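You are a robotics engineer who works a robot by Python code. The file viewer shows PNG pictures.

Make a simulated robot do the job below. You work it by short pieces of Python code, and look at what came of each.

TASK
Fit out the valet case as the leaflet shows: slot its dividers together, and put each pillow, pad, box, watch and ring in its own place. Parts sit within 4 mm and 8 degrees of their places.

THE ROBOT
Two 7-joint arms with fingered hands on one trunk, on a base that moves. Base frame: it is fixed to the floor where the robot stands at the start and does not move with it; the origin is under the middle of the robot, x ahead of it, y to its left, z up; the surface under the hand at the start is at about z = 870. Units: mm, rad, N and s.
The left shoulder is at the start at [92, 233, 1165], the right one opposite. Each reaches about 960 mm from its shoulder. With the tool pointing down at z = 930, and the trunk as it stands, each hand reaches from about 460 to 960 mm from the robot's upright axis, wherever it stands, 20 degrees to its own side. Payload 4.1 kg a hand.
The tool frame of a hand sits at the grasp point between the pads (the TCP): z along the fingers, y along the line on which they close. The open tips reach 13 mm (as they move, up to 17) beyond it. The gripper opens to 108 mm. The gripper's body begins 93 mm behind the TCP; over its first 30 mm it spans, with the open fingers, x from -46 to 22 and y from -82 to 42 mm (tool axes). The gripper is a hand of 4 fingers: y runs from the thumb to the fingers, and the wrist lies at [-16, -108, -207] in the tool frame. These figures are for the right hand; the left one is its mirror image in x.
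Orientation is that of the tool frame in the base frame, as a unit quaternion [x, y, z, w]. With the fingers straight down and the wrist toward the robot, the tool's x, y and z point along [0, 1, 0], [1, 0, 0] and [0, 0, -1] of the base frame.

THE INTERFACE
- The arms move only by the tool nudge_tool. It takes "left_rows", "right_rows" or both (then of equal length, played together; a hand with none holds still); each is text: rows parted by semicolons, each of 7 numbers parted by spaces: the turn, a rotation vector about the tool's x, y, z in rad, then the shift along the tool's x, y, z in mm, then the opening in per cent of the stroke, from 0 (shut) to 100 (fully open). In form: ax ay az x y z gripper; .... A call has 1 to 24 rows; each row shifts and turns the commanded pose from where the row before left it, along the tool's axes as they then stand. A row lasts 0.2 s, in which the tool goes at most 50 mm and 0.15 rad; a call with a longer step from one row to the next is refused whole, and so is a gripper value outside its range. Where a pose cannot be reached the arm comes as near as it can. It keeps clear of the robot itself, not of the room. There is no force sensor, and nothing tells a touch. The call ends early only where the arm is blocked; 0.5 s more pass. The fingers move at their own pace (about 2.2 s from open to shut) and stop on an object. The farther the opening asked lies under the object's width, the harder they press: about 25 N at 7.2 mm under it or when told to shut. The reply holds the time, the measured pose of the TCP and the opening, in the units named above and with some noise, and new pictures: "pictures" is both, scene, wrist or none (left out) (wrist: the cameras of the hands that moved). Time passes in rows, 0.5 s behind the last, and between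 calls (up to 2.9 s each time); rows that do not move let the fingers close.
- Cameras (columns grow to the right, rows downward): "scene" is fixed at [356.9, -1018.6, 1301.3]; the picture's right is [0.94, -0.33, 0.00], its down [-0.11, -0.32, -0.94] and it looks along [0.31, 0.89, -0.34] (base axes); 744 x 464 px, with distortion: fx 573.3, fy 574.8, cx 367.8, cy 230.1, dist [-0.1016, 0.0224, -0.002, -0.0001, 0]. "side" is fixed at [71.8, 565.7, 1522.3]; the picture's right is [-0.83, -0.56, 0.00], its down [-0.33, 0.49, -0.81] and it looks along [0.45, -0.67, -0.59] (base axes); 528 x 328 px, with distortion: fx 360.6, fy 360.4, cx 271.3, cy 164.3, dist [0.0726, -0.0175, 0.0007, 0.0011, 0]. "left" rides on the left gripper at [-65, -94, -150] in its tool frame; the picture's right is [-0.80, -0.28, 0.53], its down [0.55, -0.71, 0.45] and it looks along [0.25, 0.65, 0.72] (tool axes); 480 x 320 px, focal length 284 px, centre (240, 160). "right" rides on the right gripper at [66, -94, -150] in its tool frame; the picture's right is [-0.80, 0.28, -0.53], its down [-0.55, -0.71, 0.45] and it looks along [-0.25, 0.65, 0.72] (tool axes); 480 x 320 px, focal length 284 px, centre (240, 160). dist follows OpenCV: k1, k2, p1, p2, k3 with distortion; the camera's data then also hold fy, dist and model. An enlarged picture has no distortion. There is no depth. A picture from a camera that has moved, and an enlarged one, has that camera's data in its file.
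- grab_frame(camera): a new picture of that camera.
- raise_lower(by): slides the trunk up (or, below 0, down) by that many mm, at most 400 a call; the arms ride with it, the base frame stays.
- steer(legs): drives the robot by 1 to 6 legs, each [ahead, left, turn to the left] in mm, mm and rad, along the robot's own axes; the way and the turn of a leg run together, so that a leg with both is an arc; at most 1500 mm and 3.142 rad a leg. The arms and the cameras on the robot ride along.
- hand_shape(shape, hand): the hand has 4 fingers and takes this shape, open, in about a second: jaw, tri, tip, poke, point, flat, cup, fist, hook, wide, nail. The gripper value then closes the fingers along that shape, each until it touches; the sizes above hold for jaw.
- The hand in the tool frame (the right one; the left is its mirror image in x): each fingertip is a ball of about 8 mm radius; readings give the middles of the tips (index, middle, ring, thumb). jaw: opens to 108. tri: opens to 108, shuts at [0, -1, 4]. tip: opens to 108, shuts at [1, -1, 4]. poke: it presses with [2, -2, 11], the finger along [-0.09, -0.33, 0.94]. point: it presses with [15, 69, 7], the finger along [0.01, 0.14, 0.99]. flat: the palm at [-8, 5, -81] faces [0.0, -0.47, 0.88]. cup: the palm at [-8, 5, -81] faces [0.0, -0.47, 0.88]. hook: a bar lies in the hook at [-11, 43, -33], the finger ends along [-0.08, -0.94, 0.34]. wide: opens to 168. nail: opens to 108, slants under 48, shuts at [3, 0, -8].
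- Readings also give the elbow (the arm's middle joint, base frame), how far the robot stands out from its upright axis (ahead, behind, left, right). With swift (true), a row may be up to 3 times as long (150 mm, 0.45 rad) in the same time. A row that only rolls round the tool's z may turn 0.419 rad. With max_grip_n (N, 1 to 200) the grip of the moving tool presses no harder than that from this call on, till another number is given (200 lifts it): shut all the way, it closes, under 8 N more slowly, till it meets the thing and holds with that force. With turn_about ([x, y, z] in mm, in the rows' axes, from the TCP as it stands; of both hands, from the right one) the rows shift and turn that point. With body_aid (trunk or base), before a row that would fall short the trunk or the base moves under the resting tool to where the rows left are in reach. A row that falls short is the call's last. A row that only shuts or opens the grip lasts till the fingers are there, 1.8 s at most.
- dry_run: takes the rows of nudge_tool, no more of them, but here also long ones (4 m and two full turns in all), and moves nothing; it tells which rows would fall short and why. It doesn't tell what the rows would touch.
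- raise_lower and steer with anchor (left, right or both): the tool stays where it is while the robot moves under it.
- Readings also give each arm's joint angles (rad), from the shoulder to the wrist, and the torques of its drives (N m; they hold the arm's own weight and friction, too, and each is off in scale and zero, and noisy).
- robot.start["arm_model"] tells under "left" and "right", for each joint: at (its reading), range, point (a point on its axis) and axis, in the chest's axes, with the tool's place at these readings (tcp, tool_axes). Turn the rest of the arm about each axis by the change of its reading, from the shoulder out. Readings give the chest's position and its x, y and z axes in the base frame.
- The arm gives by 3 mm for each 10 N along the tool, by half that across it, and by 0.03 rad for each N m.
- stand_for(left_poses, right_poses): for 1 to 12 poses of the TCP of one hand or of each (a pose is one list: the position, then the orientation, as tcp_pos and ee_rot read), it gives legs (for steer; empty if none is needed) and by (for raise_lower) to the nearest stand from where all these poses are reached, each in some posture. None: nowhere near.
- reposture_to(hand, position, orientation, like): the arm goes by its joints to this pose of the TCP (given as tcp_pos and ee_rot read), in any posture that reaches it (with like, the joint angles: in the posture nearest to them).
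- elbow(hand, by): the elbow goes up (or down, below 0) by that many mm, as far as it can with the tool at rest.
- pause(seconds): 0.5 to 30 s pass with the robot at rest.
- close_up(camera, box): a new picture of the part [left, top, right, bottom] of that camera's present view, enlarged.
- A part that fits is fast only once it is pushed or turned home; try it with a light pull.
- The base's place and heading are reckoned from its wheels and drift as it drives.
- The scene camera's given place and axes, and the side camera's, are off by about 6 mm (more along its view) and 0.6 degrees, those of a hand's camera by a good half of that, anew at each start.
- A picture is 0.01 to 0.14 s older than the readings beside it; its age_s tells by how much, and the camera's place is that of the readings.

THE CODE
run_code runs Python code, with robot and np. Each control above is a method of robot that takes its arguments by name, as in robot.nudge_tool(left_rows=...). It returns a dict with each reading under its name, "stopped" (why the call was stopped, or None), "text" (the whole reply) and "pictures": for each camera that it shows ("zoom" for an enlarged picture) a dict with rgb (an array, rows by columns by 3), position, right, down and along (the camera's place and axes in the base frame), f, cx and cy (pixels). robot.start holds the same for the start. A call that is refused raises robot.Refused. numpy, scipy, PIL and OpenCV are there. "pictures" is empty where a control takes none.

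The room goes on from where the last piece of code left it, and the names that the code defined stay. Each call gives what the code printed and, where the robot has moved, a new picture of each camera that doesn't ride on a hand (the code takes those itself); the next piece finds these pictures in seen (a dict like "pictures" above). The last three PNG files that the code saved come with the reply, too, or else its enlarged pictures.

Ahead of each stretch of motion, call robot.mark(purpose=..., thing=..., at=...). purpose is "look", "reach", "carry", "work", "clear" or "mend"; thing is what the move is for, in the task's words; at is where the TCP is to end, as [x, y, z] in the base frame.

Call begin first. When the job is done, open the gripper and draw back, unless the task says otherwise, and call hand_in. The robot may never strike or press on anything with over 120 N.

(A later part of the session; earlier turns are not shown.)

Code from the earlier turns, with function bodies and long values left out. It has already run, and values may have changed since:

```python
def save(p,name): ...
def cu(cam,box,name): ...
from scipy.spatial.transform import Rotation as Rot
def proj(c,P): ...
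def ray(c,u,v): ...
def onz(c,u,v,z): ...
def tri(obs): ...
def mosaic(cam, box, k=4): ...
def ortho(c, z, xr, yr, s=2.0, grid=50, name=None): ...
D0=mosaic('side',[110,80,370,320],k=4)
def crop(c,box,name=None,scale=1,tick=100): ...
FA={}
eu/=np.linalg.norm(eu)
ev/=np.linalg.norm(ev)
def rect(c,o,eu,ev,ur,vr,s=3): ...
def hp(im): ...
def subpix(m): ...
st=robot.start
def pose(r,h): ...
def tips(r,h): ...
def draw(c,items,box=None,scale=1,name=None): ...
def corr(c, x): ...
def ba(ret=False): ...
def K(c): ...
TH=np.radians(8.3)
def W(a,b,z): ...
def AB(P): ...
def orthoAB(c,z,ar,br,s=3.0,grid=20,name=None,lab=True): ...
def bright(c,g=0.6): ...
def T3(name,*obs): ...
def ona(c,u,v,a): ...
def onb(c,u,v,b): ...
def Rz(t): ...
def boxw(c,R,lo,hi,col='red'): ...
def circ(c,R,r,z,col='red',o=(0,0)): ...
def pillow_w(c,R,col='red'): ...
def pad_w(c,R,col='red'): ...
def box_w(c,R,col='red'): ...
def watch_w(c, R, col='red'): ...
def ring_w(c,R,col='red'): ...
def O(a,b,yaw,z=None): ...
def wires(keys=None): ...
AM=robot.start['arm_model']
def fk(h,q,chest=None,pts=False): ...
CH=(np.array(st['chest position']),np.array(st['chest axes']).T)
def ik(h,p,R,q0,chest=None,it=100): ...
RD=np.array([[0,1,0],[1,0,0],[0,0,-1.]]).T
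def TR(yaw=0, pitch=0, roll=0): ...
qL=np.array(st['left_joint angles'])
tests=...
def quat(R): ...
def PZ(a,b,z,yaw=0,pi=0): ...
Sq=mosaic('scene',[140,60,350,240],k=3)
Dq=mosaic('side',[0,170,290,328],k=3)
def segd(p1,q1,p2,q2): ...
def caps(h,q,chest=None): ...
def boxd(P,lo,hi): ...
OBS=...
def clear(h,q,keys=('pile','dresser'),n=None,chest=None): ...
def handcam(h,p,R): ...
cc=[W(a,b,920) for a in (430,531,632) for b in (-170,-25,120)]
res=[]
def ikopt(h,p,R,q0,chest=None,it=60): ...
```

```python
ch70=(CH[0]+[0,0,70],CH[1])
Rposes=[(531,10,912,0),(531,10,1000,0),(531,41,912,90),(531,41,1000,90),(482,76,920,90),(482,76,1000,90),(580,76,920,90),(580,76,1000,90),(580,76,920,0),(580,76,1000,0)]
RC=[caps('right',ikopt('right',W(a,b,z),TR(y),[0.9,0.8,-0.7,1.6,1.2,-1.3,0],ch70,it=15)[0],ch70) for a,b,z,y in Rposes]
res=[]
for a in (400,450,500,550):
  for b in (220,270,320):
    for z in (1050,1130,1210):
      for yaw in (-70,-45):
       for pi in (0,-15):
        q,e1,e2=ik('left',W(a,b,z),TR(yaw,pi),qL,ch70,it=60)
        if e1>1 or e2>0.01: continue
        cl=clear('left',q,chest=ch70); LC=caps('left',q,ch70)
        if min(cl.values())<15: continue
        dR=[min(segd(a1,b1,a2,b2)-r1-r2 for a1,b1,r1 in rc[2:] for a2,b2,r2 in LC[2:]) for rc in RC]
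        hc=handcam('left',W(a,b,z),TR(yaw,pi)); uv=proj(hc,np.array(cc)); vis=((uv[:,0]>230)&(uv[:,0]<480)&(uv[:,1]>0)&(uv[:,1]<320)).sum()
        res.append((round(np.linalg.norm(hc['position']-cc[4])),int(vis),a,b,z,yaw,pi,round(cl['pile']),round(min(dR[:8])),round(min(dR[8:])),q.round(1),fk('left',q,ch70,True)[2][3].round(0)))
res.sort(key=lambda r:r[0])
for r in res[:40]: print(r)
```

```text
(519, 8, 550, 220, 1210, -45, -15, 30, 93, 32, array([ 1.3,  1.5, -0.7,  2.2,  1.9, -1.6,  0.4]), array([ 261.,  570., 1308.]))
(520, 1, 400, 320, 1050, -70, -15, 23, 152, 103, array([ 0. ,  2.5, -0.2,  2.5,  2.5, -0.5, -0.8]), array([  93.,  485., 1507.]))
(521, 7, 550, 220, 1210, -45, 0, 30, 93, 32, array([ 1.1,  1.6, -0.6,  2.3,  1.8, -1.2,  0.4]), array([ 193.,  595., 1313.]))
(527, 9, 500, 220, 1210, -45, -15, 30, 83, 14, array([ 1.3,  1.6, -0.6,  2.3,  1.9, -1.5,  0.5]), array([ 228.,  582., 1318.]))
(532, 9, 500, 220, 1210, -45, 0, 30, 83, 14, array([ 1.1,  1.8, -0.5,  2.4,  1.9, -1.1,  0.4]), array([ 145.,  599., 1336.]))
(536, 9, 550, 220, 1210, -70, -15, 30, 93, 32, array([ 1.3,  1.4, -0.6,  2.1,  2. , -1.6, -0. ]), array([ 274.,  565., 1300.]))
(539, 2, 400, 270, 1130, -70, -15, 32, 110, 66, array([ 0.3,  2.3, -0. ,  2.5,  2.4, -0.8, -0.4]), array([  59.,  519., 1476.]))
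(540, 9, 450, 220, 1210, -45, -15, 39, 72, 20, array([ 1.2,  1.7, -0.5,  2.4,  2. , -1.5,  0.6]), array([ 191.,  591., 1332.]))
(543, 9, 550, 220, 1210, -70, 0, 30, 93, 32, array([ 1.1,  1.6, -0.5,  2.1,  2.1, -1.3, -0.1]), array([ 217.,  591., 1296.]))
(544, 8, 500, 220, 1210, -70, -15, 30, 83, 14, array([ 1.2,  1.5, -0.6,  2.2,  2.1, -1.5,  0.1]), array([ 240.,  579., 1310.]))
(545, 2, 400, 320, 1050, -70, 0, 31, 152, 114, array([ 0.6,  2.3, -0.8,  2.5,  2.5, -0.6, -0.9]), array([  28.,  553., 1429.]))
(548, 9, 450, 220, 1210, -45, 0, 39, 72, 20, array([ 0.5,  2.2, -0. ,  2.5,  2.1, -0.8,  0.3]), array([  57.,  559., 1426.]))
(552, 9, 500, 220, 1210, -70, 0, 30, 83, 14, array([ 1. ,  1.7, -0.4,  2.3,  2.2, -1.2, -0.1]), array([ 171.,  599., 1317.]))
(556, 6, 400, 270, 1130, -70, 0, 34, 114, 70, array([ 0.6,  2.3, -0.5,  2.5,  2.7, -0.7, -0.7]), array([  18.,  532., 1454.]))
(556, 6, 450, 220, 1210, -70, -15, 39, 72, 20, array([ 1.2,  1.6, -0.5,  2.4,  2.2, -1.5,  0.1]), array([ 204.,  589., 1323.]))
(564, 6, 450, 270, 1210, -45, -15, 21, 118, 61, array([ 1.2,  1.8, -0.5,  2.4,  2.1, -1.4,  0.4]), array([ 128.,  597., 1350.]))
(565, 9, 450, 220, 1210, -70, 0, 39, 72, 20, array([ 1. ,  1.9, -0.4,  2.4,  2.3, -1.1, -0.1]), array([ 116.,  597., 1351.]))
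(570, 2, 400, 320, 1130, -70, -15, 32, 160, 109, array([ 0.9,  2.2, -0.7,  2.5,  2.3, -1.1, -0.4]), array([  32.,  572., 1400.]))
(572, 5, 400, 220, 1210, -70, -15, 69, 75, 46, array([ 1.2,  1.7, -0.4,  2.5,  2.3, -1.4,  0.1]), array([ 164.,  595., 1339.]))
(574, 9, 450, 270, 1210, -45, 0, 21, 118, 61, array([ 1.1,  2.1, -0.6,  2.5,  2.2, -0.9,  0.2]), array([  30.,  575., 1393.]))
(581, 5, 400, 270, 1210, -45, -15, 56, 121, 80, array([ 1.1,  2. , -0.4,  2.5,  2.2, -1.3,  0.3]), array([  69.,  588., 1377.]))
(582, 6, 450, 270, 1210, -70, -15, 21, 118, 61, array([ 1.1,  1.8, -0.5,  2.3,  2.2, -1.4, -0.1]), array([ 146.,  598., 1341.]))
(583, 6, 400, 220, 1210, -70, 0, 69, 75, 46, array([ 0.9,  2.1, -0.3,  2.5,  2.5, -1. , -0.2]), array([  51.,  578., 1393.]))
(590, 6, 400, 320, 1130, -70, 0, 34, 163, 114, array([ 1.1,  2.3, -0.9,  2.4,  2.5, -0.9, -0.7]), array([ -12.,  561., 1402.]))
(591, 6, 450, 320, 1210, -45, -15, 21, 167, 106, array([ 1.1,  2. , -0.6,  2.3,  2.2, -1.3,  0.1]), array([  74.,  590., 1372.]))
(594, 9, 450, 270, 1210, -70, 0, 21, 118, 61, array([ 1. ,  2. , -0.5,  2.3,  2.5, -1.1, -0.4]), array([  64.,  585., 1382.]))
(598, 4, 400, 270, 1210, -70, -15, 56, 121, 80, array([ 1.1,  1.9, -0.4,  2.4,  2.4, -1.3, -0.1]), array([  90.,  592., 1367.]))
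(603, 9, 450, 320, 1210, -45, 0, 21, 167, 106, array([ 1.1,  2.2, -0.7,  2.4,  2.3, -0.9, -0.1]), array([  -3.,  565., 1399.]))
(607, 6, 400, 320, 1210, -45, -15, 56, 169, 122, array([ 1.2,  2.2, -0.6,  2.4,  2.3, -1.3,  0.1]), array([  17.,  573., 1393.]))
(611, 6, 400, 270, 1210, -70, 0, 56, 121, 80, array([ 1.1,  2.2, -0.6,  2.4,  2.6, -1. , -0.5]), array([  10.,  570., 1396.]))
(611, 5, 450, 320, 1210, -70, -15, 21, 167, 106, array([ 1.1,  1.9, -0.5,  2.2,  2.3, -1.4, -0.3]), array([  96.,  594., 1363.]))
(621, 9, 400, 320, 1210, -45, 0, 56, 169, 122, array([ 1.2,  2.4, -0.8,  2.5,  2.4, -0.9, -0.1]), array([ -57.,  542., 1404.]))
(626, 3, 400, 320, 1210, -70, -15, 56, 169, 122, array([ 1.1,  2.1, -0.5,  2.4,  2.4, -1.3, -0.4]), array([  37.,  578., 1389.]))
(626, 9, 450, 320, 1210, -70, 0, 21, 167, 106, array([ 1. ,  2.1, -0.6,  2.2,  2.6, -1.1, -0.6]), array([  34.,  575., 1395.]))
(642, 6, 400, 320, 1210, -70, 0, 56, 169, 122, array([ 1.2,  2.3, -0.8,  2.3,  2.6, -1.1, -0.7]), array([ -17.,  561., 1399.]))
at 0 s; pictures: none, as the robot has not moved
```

```python
from scipy.spatial.transform import Slerp
LAST={'r':st}; LOG=[]; GR={'left':100.,'right':100.}
def upd(r):
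    global CH
    if 'right_tcp_pos' in r:
        LAST['r']=r; LOG.append({k:v for k,v in r.items() if k not in('pictures','text')})
        if 'chest position' in r: CH=(np.array(r['chest position']),np.array(r['chest axes']).T)
    return r
def cur(h): return pose(LAST['r'],h)
def ypr(R):
    M=(Rz(TH)@RD).T@R; y=np.degrees(np.arctan2((Rz(-TH)@R[:,1])[1],(Rz(-TH)@R[:,1])[0]))
    e=np.degrees(Rot.from_matrix(TR(y).T@R).as_rotvec()); return np.array([y,-e[0],e[1]])
def show(h,r=None):
    r=r or LAST['r']; p,R=pose(r,h)
    print(h,'t',r['t'],'ab',AB(p).round(1),'ypr',ypr(R).round(2),'w',r[h+'_grip_width'],'q',np.round(r[h+'_joint angles'],2),'elb',np.round(r[h+'_elbow']),'stop',r['stopped'])
def plan(h,wps,v=42,acc=16,vend=4,w=0.13,start=None,g0=None):
    # wps: dicts p,R,(g) opening %, (r) blend radius, (v) speed limit mm/row on the leg that ends there
    p0,R0_=start or cur(h)
    P=[p0]+[np.array(x['p'],float) for x in wps]; Rs=[R0_]
    for x in wps: Rs.append(x.get('R',Rs[-1]))
    G=[GR[h] if g0 is None else g0]
    for x in wps: G.append(x.get('g',G[-1]))
    n=len(wps); sl=Slerp(np.arange(n+1),Rot.from_matrix(np.array(Rs)))
    def lin(u): i=min(int(u),n-1); return P[i]+(P[i+1]-P[i])*(u-i)
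    U=np.linspace(0,n,400*n+1); Q=np.array([lin(u) for u in U])
    for i in range(1,n):
        rad=wps[i-1].get('r',25); l1=np.linalg.norm(P[i]-P[i-1]); l2=np.linalg.norm(P[i+1]-P[i])
        if rad<=0 or l1<1e-6 or l2<1e-6: continue
        f1=min(rad/l1,0.5); f2=min(rad/l2,0.5); a_=lin(i-f1); b_=lin(i+f2)
        m=(U>=i-f1)&(U<=i+f2); t=np.where(U[m]<i,0.5*(U[m]-(i-f1))/f1,0.5+0.5*(U[m]-i)/f2)[:,None]
        Q[m]=(1-t)**2*a_+2*t*(1-t)*P[i]+t**2*b_
    RQ=sl(U); dth=(RQ[:-1].inv()*RQ[1:]).magnitude(); dp=np.linalg.norm(np.diff(Q,axis=0),axis=1)
    ds=np.maximum(np.maximum(dp,dth*v/w),1e-6); S=np.r_[0,np.cumsum(ds)]
    vl=np.array([wps[min(int(u),n-1)].get('v',v) for u in U],float); vl[0]=min(vl[0],6); vl[-1]=min(vl[-1],vend)
    for i in range(1,len(U)): vl[i]=min(vl[i],np.sqrt(vl[i-1]**2+2*acc*ds[i-1]))
    for i in range(len(U)-2,-1,-1): vl[i]=min(vl[i],np.sqrt(vl[i+1]**2+2*acc*0.7*ds[i]))
    T=np.r_[0,np.cumsum(ds/(0.5*(vl[1:]+vl[:-1])))]; N=max(1,int(np.ceil(T[-1])))
    uu=np.interp(np.linspace(0,T[-1],N+1),T,U)
    PP_=np.stack([np.interp(uu,U,Q[:,k]) for k in range(3)],1); RR_=sl(np.clip(uu,0,n)).as_matrix()
    rows=[]
    for i in range(N):
        g=G[min(int(np.ceil(uu[i+1]-1e-9)),n)]
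        rows.append(np.r_[Rot.from_matrix(RR_[i].T@RR_[i+1]).as_rotvec(),RR_[i].T@(PP_[i+1]-PP_[i]),g])
    return np.array(rows),PP_,RR_
def txt(rows): return '; '.join('%.5f %.5f %.5f %.3f %.3f %.3f %.1f'%tuple(r) for r in rows)
def dry(h,rows):
    if len(rows)>24:
        # merge rows in pairs for the dry run
        out=[]
        for i in range(0,len(rows),2):
            if i+1==len(rows): out.append(rows[i]); break
            Ra=Rot.from_rotvec(rows[i][:3]); out.append(np.r_[(Ra*Rot.from_rotvec(rows[i+1][:3])).as_rotvec(),rows[i][3:6]+Ra.apply(rows[i+1][3:6]),rows[i+1][6]])
        rows=out
    return robot.dry_run(**{h+'_rows':txt(rows)})
def run(h,rows,**kw):
    for i in range(0,len(rows),24):
        r=upd(robot.nudge_tool(**{h+'_rows':txt(rows[i:i+24])},**kw)); GR[h]=float(rows[i:i+24][-1][6])
        if r['stopped']: print('STOPPED',r['stopped']); break
    show(h); return r
def mark(p,t,at): robot.mark(purpose=p,thing=t,at=[float(round(v,1)) for v in at])
def pc(w): return float(np.clip(w/108*100,0,100))
Lpark=(W(530,220,1230),TR(-50,-15))
mark('clear','left hand, out of the way of the valet case',Lpark[0])
r=upd(robot.raise_lower(by=70)); show('left'); show('right')
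rows,_,_=plan('left',[dict(p=Lpark[0],R=Lpark[1])]); print(len(rows)); d=dry('left',rows); print(d)
```

```text
left t 1.4 ab [ 674.2   24.9 1262.6] ypr [-8.3  -0.16  0.16] w 107.5 q [ 1.62  0.94 -0.96  1.9   1.27 -1.7   1.25] elb [ 414.  422. 1328.] stop None
right t 1.4 ab [ 441.8 -424.5 1273.1] ypr [-8.22  0.    0.16] w 107.7 q [ 1.06  1.53 -0.24  1.89 -1.6   1.73 -2.51] elb [ 218. -590. 1293.] stop None
9
{'stopped': None, 'text': 'every row is in reach\nleft fingertips at the last pose, as now bent (base frame): [[528.0, 249.0, 1212.0], [541.0, 263.0, 1212.0], [554.0, 276.0, 1215.0], [451.0, 339.0, 1245.0]]', 'every row is in reach': '', 'left fingertips at the last pose, as now bent (base frame)': [[528.0, 249.0, 1212.0], [541.0, 263.0, 1212.0], [554.0, 276.0, 1215.0], [451.0, 339.0, 1245.0]], 'pictures': {}}
at 1 s; pictures: scene, side
```

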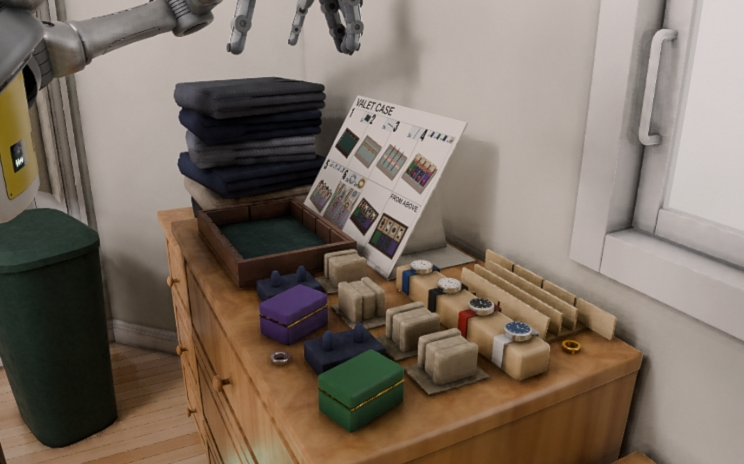

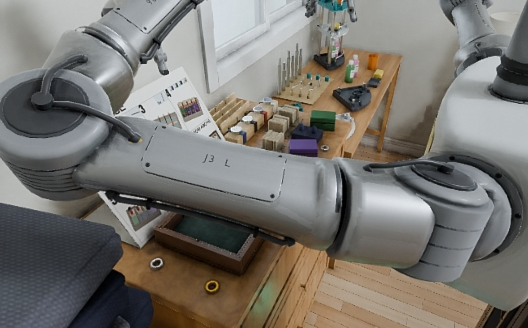

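```python
def snap(cam,box,k):
    c=mosaic(cam,box,k); c['cam']=cam; c['read']=LOG[-1] if LOG else None; return c
R1=snap('right',[0,0,300,320],4); D1=snap('side',[90,170,280,310],4)
r=run('left',rows)
print(AB(fk('right',LAST['r']['right_joint angles'])[0]))
qR=np.array(LAST['r']['right_joint angles'])
tgt=(W(700,-410,1130),TR(0,5))
qT,e1,e2,m=ikopt('right',*tgt,[0.9,1.0,-0.7,1.6,1.2,-1.3,0.3],it=25); print(qT.round(2),e1,m.round(2))
for t in np.linspace(0,1,11):
    p,R=fk('right',qR+(qT-qR)*t); print(round(t,1),AB(p).round(0),R[:,2].round(2))
r=robot.grab_frame(camera='left'); draw(r['pictures']['left'],[],scale=2,name='a.png')
```

```text
left t 4.4 ab [ 527.7  220.7 1232.2] ypr [-50.07 -14.82   0.09] w 107.5 q [ 1.3   1.49 -0.59  2.18  1.95 -1.59  0.38] elb [ 251.  573. 1314.] stop None
[ 437.48006797 -423.14101937 1275.53747811]
[ 1.15  1.11 -0.81  1.74  1.09 -1.26  0.71] 2.5920253136685175e-06 [1.81 1.46 1.75 0.77 1.77 0.75 2.29]
0.0 [ 437. -423. 1276.] [ 0. -0. -1.]
0.1 [ 455. -321. 1305.] [-0.04  0.5  -0.87]
0.2 [ 459. -246. 1374.] [-0.14  0.88 -0.46]
0.3 [ 472. -220. 1463.] [-0.16  0.98  0.11]
0.4 [ 509. -245. 1541.] [0.01 0.78 0.62]
0.5 [ 572. -304. 1577.] [0.36 0.4  0.84]
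0.6 [ 649. -372. 1553.] [0.74 0.01 0.67]
0.7 [ 715. -423. 1473.] [ 0.95 -0.23  0.19]
0.8 [ 750. -444. 1358.] [ 0.88 -0.27 -0.38]
0.9 [ 744. -437. 1235.] [ 0.55 -0.16 -0.82]
1.0 [ 700. -410. 1130.] [ 0.09  0.01 -1.  ]
at 4 s; pictures: scene, side, a.png
```

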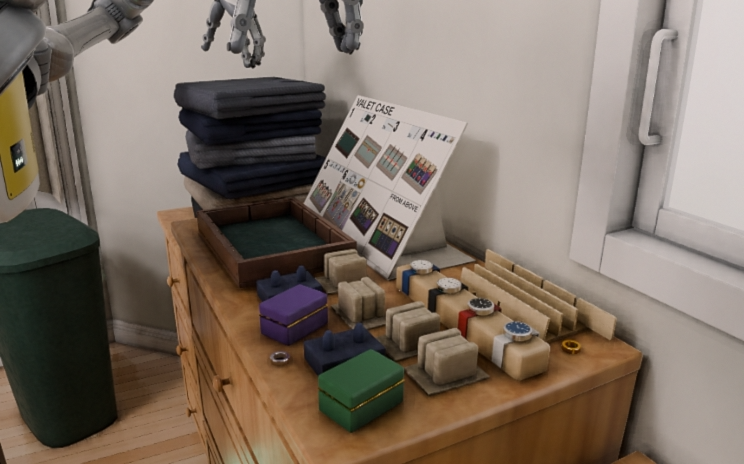

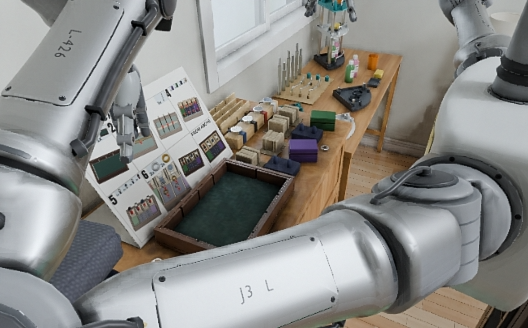

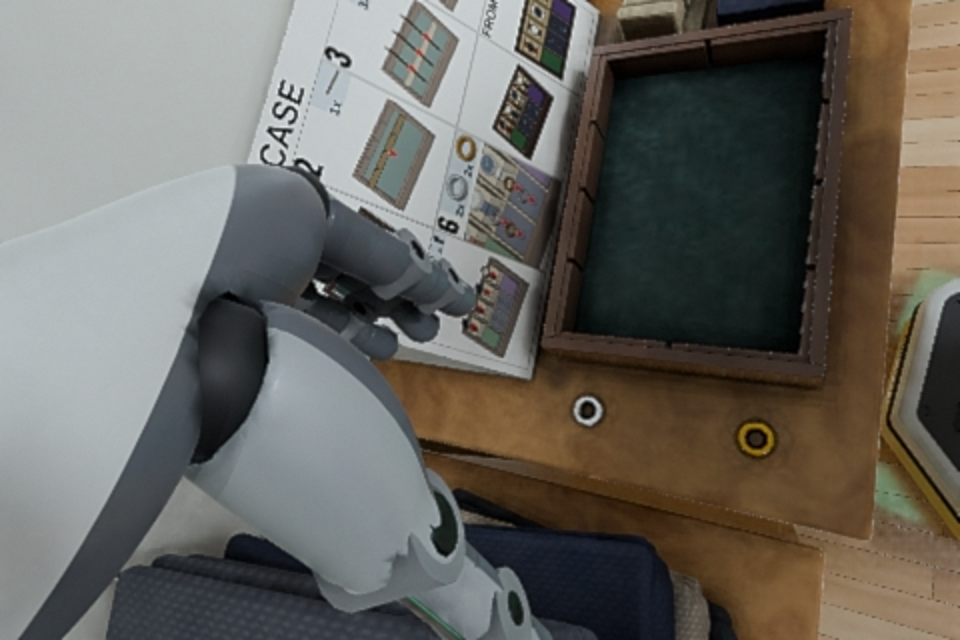

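```python
tgt=(W(600,-410,1200),TR(0,5))
qT,e1,e2,m=ikopt('right',*tgt,[0.9,1.0,-0.7,1.6,1.2,-1.3,0.3],it=25); print(qT.round(2),e1,m.round(2))
mark('reach','long divider',tgt[0])
try:
    r=upd(robot.reposture_to(hand='right',position=[float(v) for v in tgt[0]],orientation=quat(tgt[1]),like=[float(v) for v in qT])); show('right'); show('left')
except robot.Refused as e: print('refused',e)
```

```text
[ 1.18  1.36 -0.74  2.04  1.27 -1.34  0.83] 3.906788711721941e-06 [1.79 1.2  1.83 0.47 1.59 0.67 2.17]
right t 9.8 ab [ 600.6 -410.5 1199.4] ypr [-0.1   4.79 -0.1 ] w 107.8 q [ 1.18  1.36 -0.72  2.05  1.28 -1.35  0.83] elb [ 287. -560. 1268.] stop None
left t 9.8 ab [ 527.8  220.4 1232.4] ypr [-50.07 -14.82   0.09] w 107.5 q [ 1.32  1.5  -0.61  2.17  1.96 -1.58  0.38] elb [ 248.  574. 1322.] stop None
at 10 s; pictures: scene, side
```

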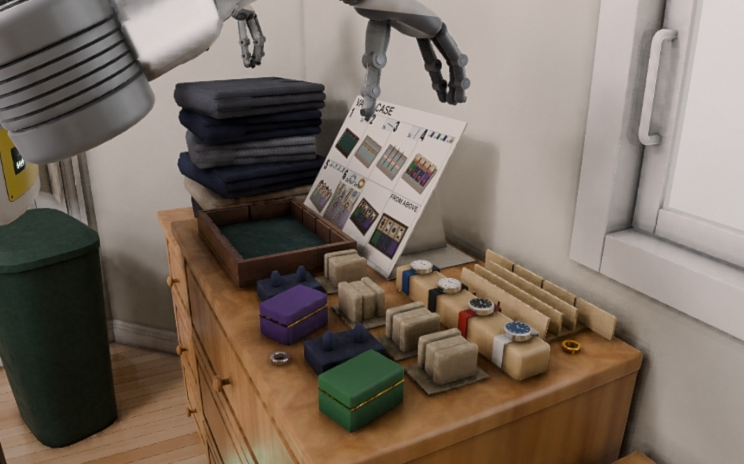

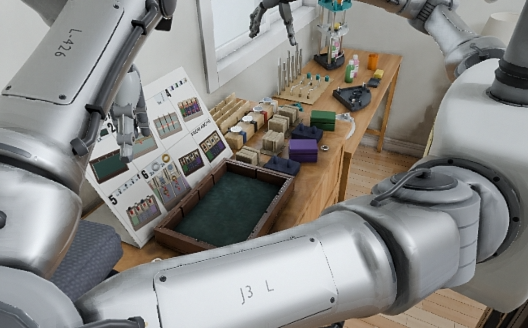

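```python
R2=snap('right',[0,0,300,320],4); L2=snap('left',[170,0,450,250],5); D2=snap('side',[85,65,305,260],5); Sh2=snap('scene',[345,10,480,130],5)
for c,h in ((R2,'right'),(L2,'left')):
    p,R=cur(h); print(R.T@(c['position']-p),R.T@c['right'],R.T@c['down'],R.T@c['along'])
hov=(W(805,-403,985),TR(0,6))
rows,_,_=plan('right',[dict(p=hov[0],R=hov[1],g=pc(18))],v=36); print(len(rows),dry('right',rows)['text'])
mark('reach','long divider',hov[0])
r=run('right',rows); print(r['right_fingertips'])
Sh3=snap('scene',[440,130,640,350],4)
draw(K(Sh3),[('ball',P,8) for P in tips(r,'right')],name='a.png',scale=1.2)
R3=snap('right',[0,0,480,320],2); save(R3,'b.png')
```

```text
[  66.04736034  -93.8239393  -150.17095127] [-0.79743821  0.28219424 -0.53352438] [-0.54973342 -0.70433051  0.44912555] [-0.24908299  0.65141377  0.71671225]
[ -65.51361758  -93.81642709 -149.67840165] [-0.79920925 -0.28218761  0.53076831] [ 0.547189   -0.7069877   0.44803892] [0.24878464 0.64842789 0.71944034]
11 every row is in reach
right fingertips at the last pose, as now bent (base frame): [[914.0, -264.0, 989.0], [918.0, -282.0, 989.0], [920.0, -300.0, 993.0], [796.0, -297.0, 978.0]]
right t 12.5 ab [ 805.5 -400.9  986.9] ypr [ 0.23  6.09 -0.05] w 17.3 q [ 1.12  0.83 -0.96  1.31  0.93 -0.97  0.61] elb [ 406. -440. 1148.] stop None
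[[8.4, 15.5, 5.3], [-10.2, 16.6, 4.2], [-26.5, 18.2, -0.5], [-0.1, -16.6, 2.8]]
at 12 s; pictures: scene, side, a.png, b.png
```

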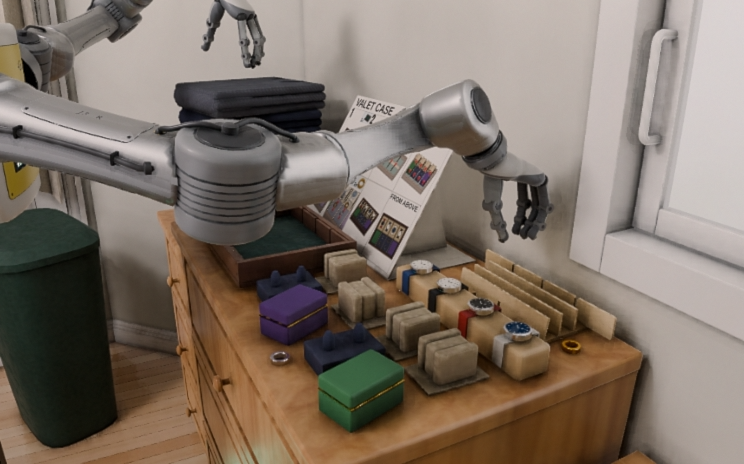

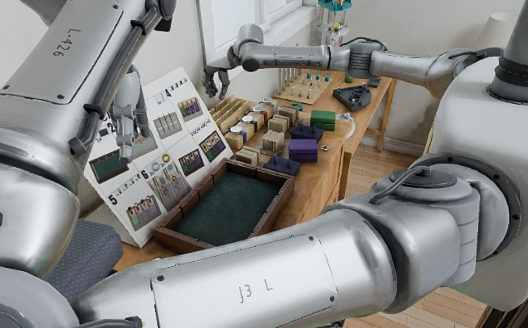

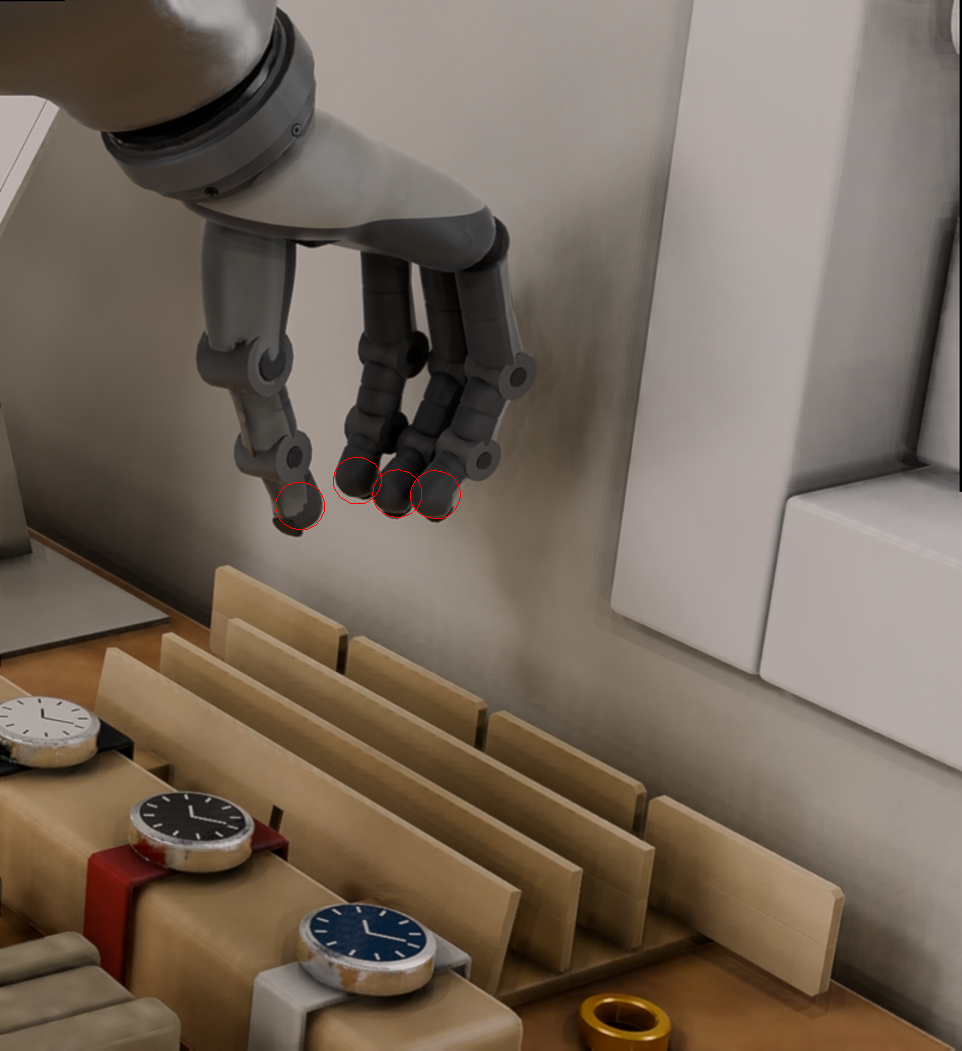

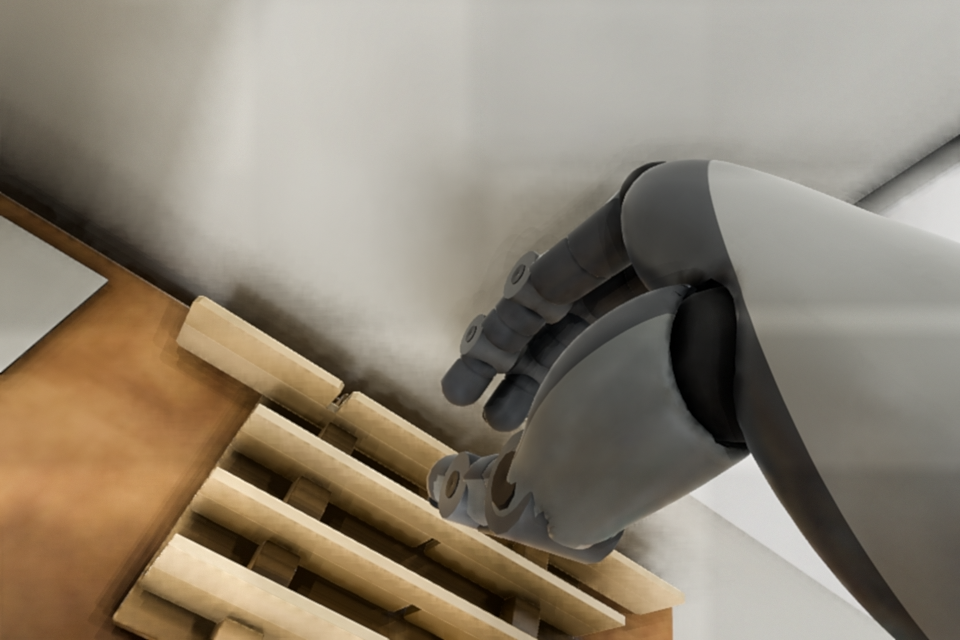

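```python
def onplane(c,u,v,p,n):
    d=ray(c,u,v); return c['position']+d*((p-c['position'])@n)/(d@n)
p,R=cur('right')
def intool(c,u,v,x,s=1,p=p,R=R):
    P=onplane(K(c),(u+.5)/s-.5,(v+.5)/s-.5,p+R[:,0]*x,R[:,0]); return (R.T@(P-p)).round(1),AB(P).round(1)
for nm,u,v,x in [('ring PIP out',536,372,-42),('ring PIP out',536,372,-35),('ring PIP c',519,375,-44),('ring DIP out',500,460,-37),('ring MCP out',510,238,-42),('idx PIP out',430,352,6),('idx PIP out',430,352,0),('idx DIP out',410,432,3),('thumb IP out',237,445,2),('thumb MP out',197,352,2),('thumb nail',274,522,0),('thumb nail tip',297,536,0)]:
    print(nm,*intool(Sh3,u,v,x,1.2))
Dh=snap('side',[195,45,283,125],6); draw(bright(K(Dh)),[('ball',P,8) for P in tips(r,'right')],scale=2,name='a.png')
def div_w(c,R,L,col='red',H=37,slots=()):
    # origin: top centre; local y along its length
    return boxw(c,R,[-2,-L/2,-H],[2,L/2,0],col)
R3b=snap('right',[50,130,350,320],4)
DV={'L':(W(847.3,-440.6,913.2),Rz(TH)),'S3':(W(816,-441,913.4),Rz(TH)),'S2':(W(786.3,-440.8,913.4),Rz(TH))}
draw(K(R3b),sum([div_w(*DV[k],289 if k=='L' else 200) for k in DV],[])+[('ball',P,8) for P in tips(r,'right')],name='b.png')
```

```text
ring PIP out [-42.   45.4 -41.7] [ 846.3 -442.7 1033.2]
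ring PIP out [-35.   52.5 -37.8] [ 853.7 -435.7 1030.1]
ring PIP c [-44.   36.  -43.6] [ 836.8 -444.7 1034.2]
ring DIP out [-37.   36.  -11.6] [ 840.2 -437.7 1002.3]
ring MCP out [-42.   32.  -90.5] [ 827.9 -442.7 1080.3]
idx PIP out [  6.   44.7 -35.1] [ 846.2 -394.7 1026.6]
idx PIP out [ -0.   39.1 -38.3] [ 840.3 -400.7 1029.1]
idx DIP out [ 3.  33.8 -9.5] [ 838.  -397.7 1000. ]
thumb IP out [  2.  -41.3 -25.3] [ 761.7 -399.  1007.7]
thumb MP out [  2.  -57.1 -61.9] [ 742.1 -399.1 1042.4]
thumb nail [  0.  -27.6   5.6] [ 778.6 -401.   978.4]
thumb nail tip [ -0.  -17.8  13.6] [ 789.2 -400.9  971.5]
at 12 s; pictures: a.png, b.png
```

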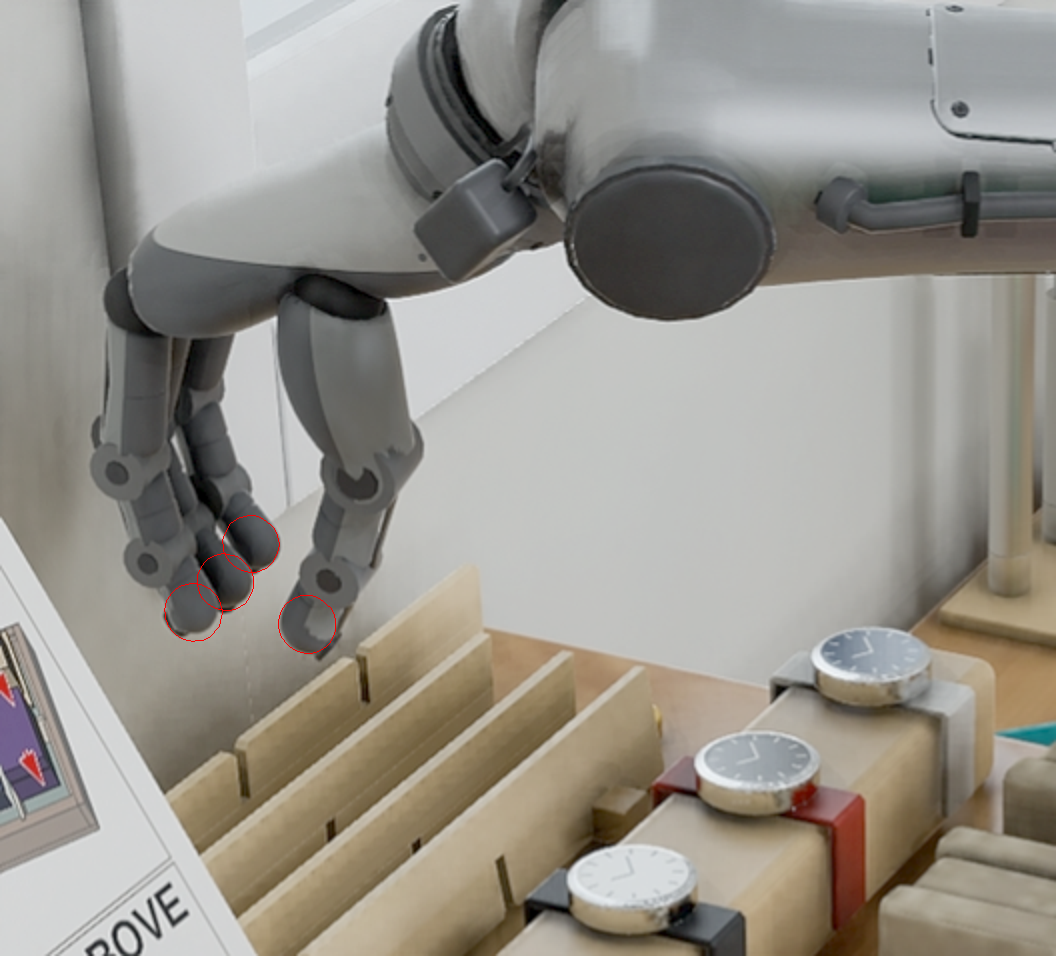

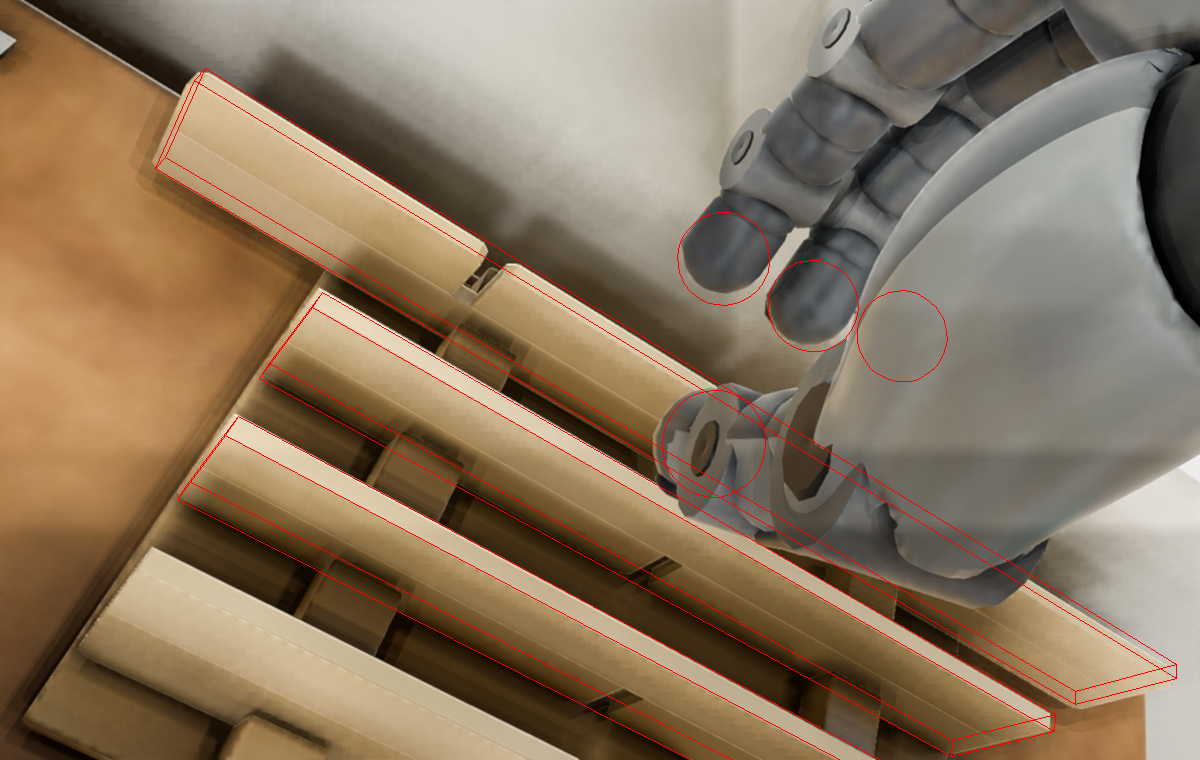

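```python
def TT(name,*obs):
    ob=[(K(c),(u+0.5)/s-0.5,(v+0.5)/s-0.5) for c,u,v,s in obs]; P,e=tri(ob); print(name,(R.T@(P-p)).round(1),e)
TT('idx PIP',(Dh,117,472,2),(R3b,837,27,1))
TT('idx DIP',(Dh,147,565,2),(R3b,742,147,1))
TT('th IP',(Dh,328,580,2),(R3b,706,447,1))
for x in (-5,-10,-15): print('mid PIP out',x,*intool(Dh,92,435,x,2))
for x in (8,14,19): print('idx PIP out',x,*intool(Dh,90,468,x,2))
for x in (8,14,19): print('idx MCP out',x,*intool(Dh,104,300,x,2))
for x in (-8,-4): print('th IP c',x,*intool(Sh3,294,457,x,1.2),'bottom',*intool(Sh3,290,480,x,1.2))
draw(bright(K(Sh3),0.5),[],box=[140,160,480,470],scale=3,name='a.png')
# wall plane check from the dresser-side shadow line and window frame
print(AB(onb(K(Dh),(106+.5)/2,(232+.5)/2,-462)))
```

```text
idx PIP [ 21.1  31.9 -38.5] [0.1, 0.1]
idx DIP [ 18.8  24.2 -11.6] [0.2, 0.2]
th IP [ 10.7 -29.4 -19.8] [0.2, 0.2]
mid PIP out -5 [ -5.   57.2 -31.8] [ 859.  -405.6 1024.6]
mid PIP out -10 [-10.   60.6 -28.9] [ 862.7 -410.6 1022. ]
mid PIP out -15 [-15.   64.  -25.9] [ 866.4 -415.6 1019.4]
idx PIP out 8 [  8.   49.4 -29.2] [ 851.5 -392.7 1021.2]
idx PIP out 14 [ 14.   45.4 -32.8] [ 847.1 -386.7 1024.3]
idx PIP out 19 [ 19.   42.  -35.8] [ 843.4 -381.7 1027. ]
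idx MCP out 8 [  8.   43.6 -81. ] [ 840.2 -392.7 1072. ]
idx MCP out 14 [ 14.   39.6 -84.3] [ 835.9 -386.7 1074.9]
idx MCP out 19 [ 19.   36.3 -87. ] [ 832.2 -381.7 1077.3]
th IP c -8 [ -8.  -25.9 -20.1] [ 777.6 -409.  1004.2] bottom [ -8.  -27.6 -12.3] [ 776.8 -409.   996.3]
th IP c -4 [ -4.  -22.5 -17.9] [ 781.2 -405.  1002.3] bottom [ -4.  -24.2 -10.1] [ 780.3 -405.   994.4]
[ 886.93450327 -462.         1059.8966842 ]
at 12 s; pictures: a.png
```

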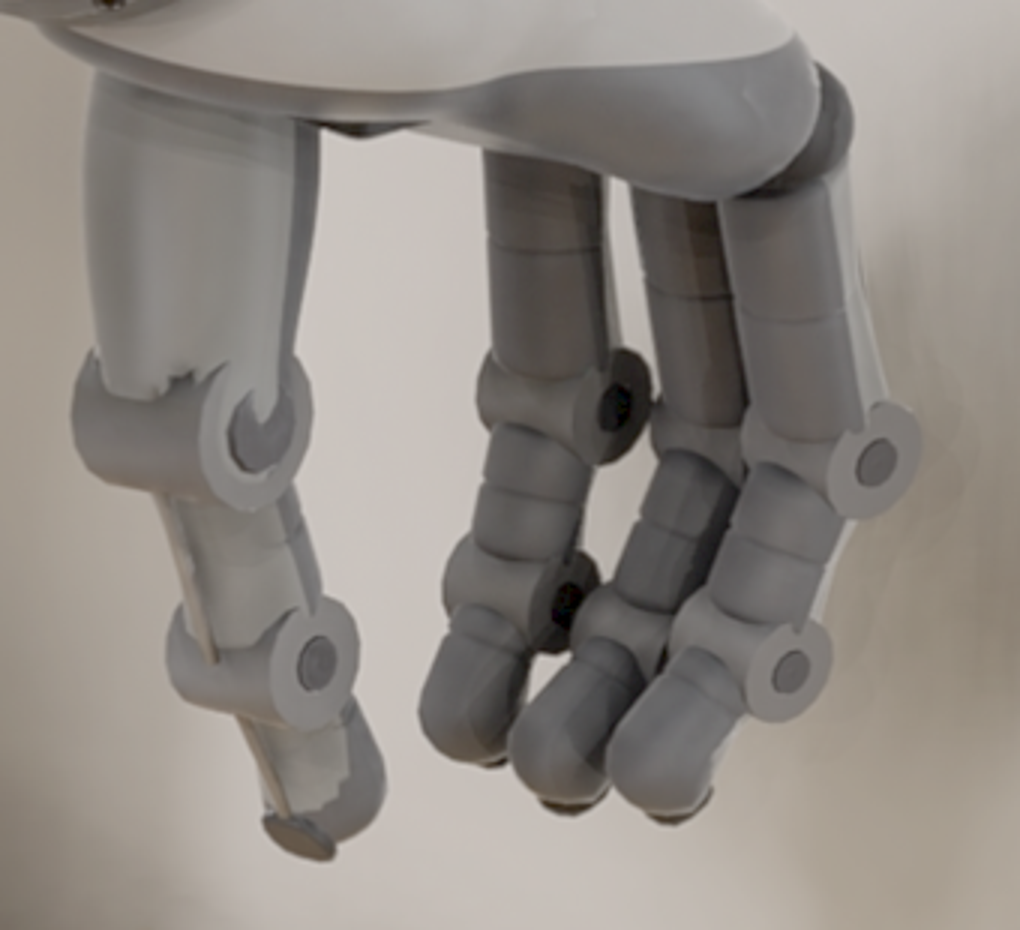

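```python
mark('reach','long divider',W(846,-412,909))
r=upd(robot.hand_shape(shape='tip',hand='right')); GR['right']=100; show('right'); print(r['right_fingertips'])
Sh4=snap('scene',[450,140,600,260],5); Dh4=snap('side',[190,45,278,115],6)
draw(bright(K(Sh4),0.6),[('ball',P,8) for P in tips(r,'right')],name='a.png',scale=1.5)
draw(bright(K(Dh4)),[('ball',P,8) for P in tips(r,'right')],scale=2,name='b.png')
R4=snap('right',[0,0,480,320],2); save(bright(R4,0.7),'c.png')
```

```text
right t 13.4 ab [ 805.7 -401.   986.7] ypr [ 0.16  6.33 -0.14] w 105.2 q [ 1.12  0.83 -0.96  1.31  0.93 -0.97  0.61] elb [ 405. -439. 1150.] stop None
[[1.3, 61.1, 3.6], [-10.2, -5.0, -46.7], [-26.8, -8.5, -56.5], [-6.8, -59.9, 2.8]]
at 13 s; pictures: scene, side, a.png, b.png, c.png
```

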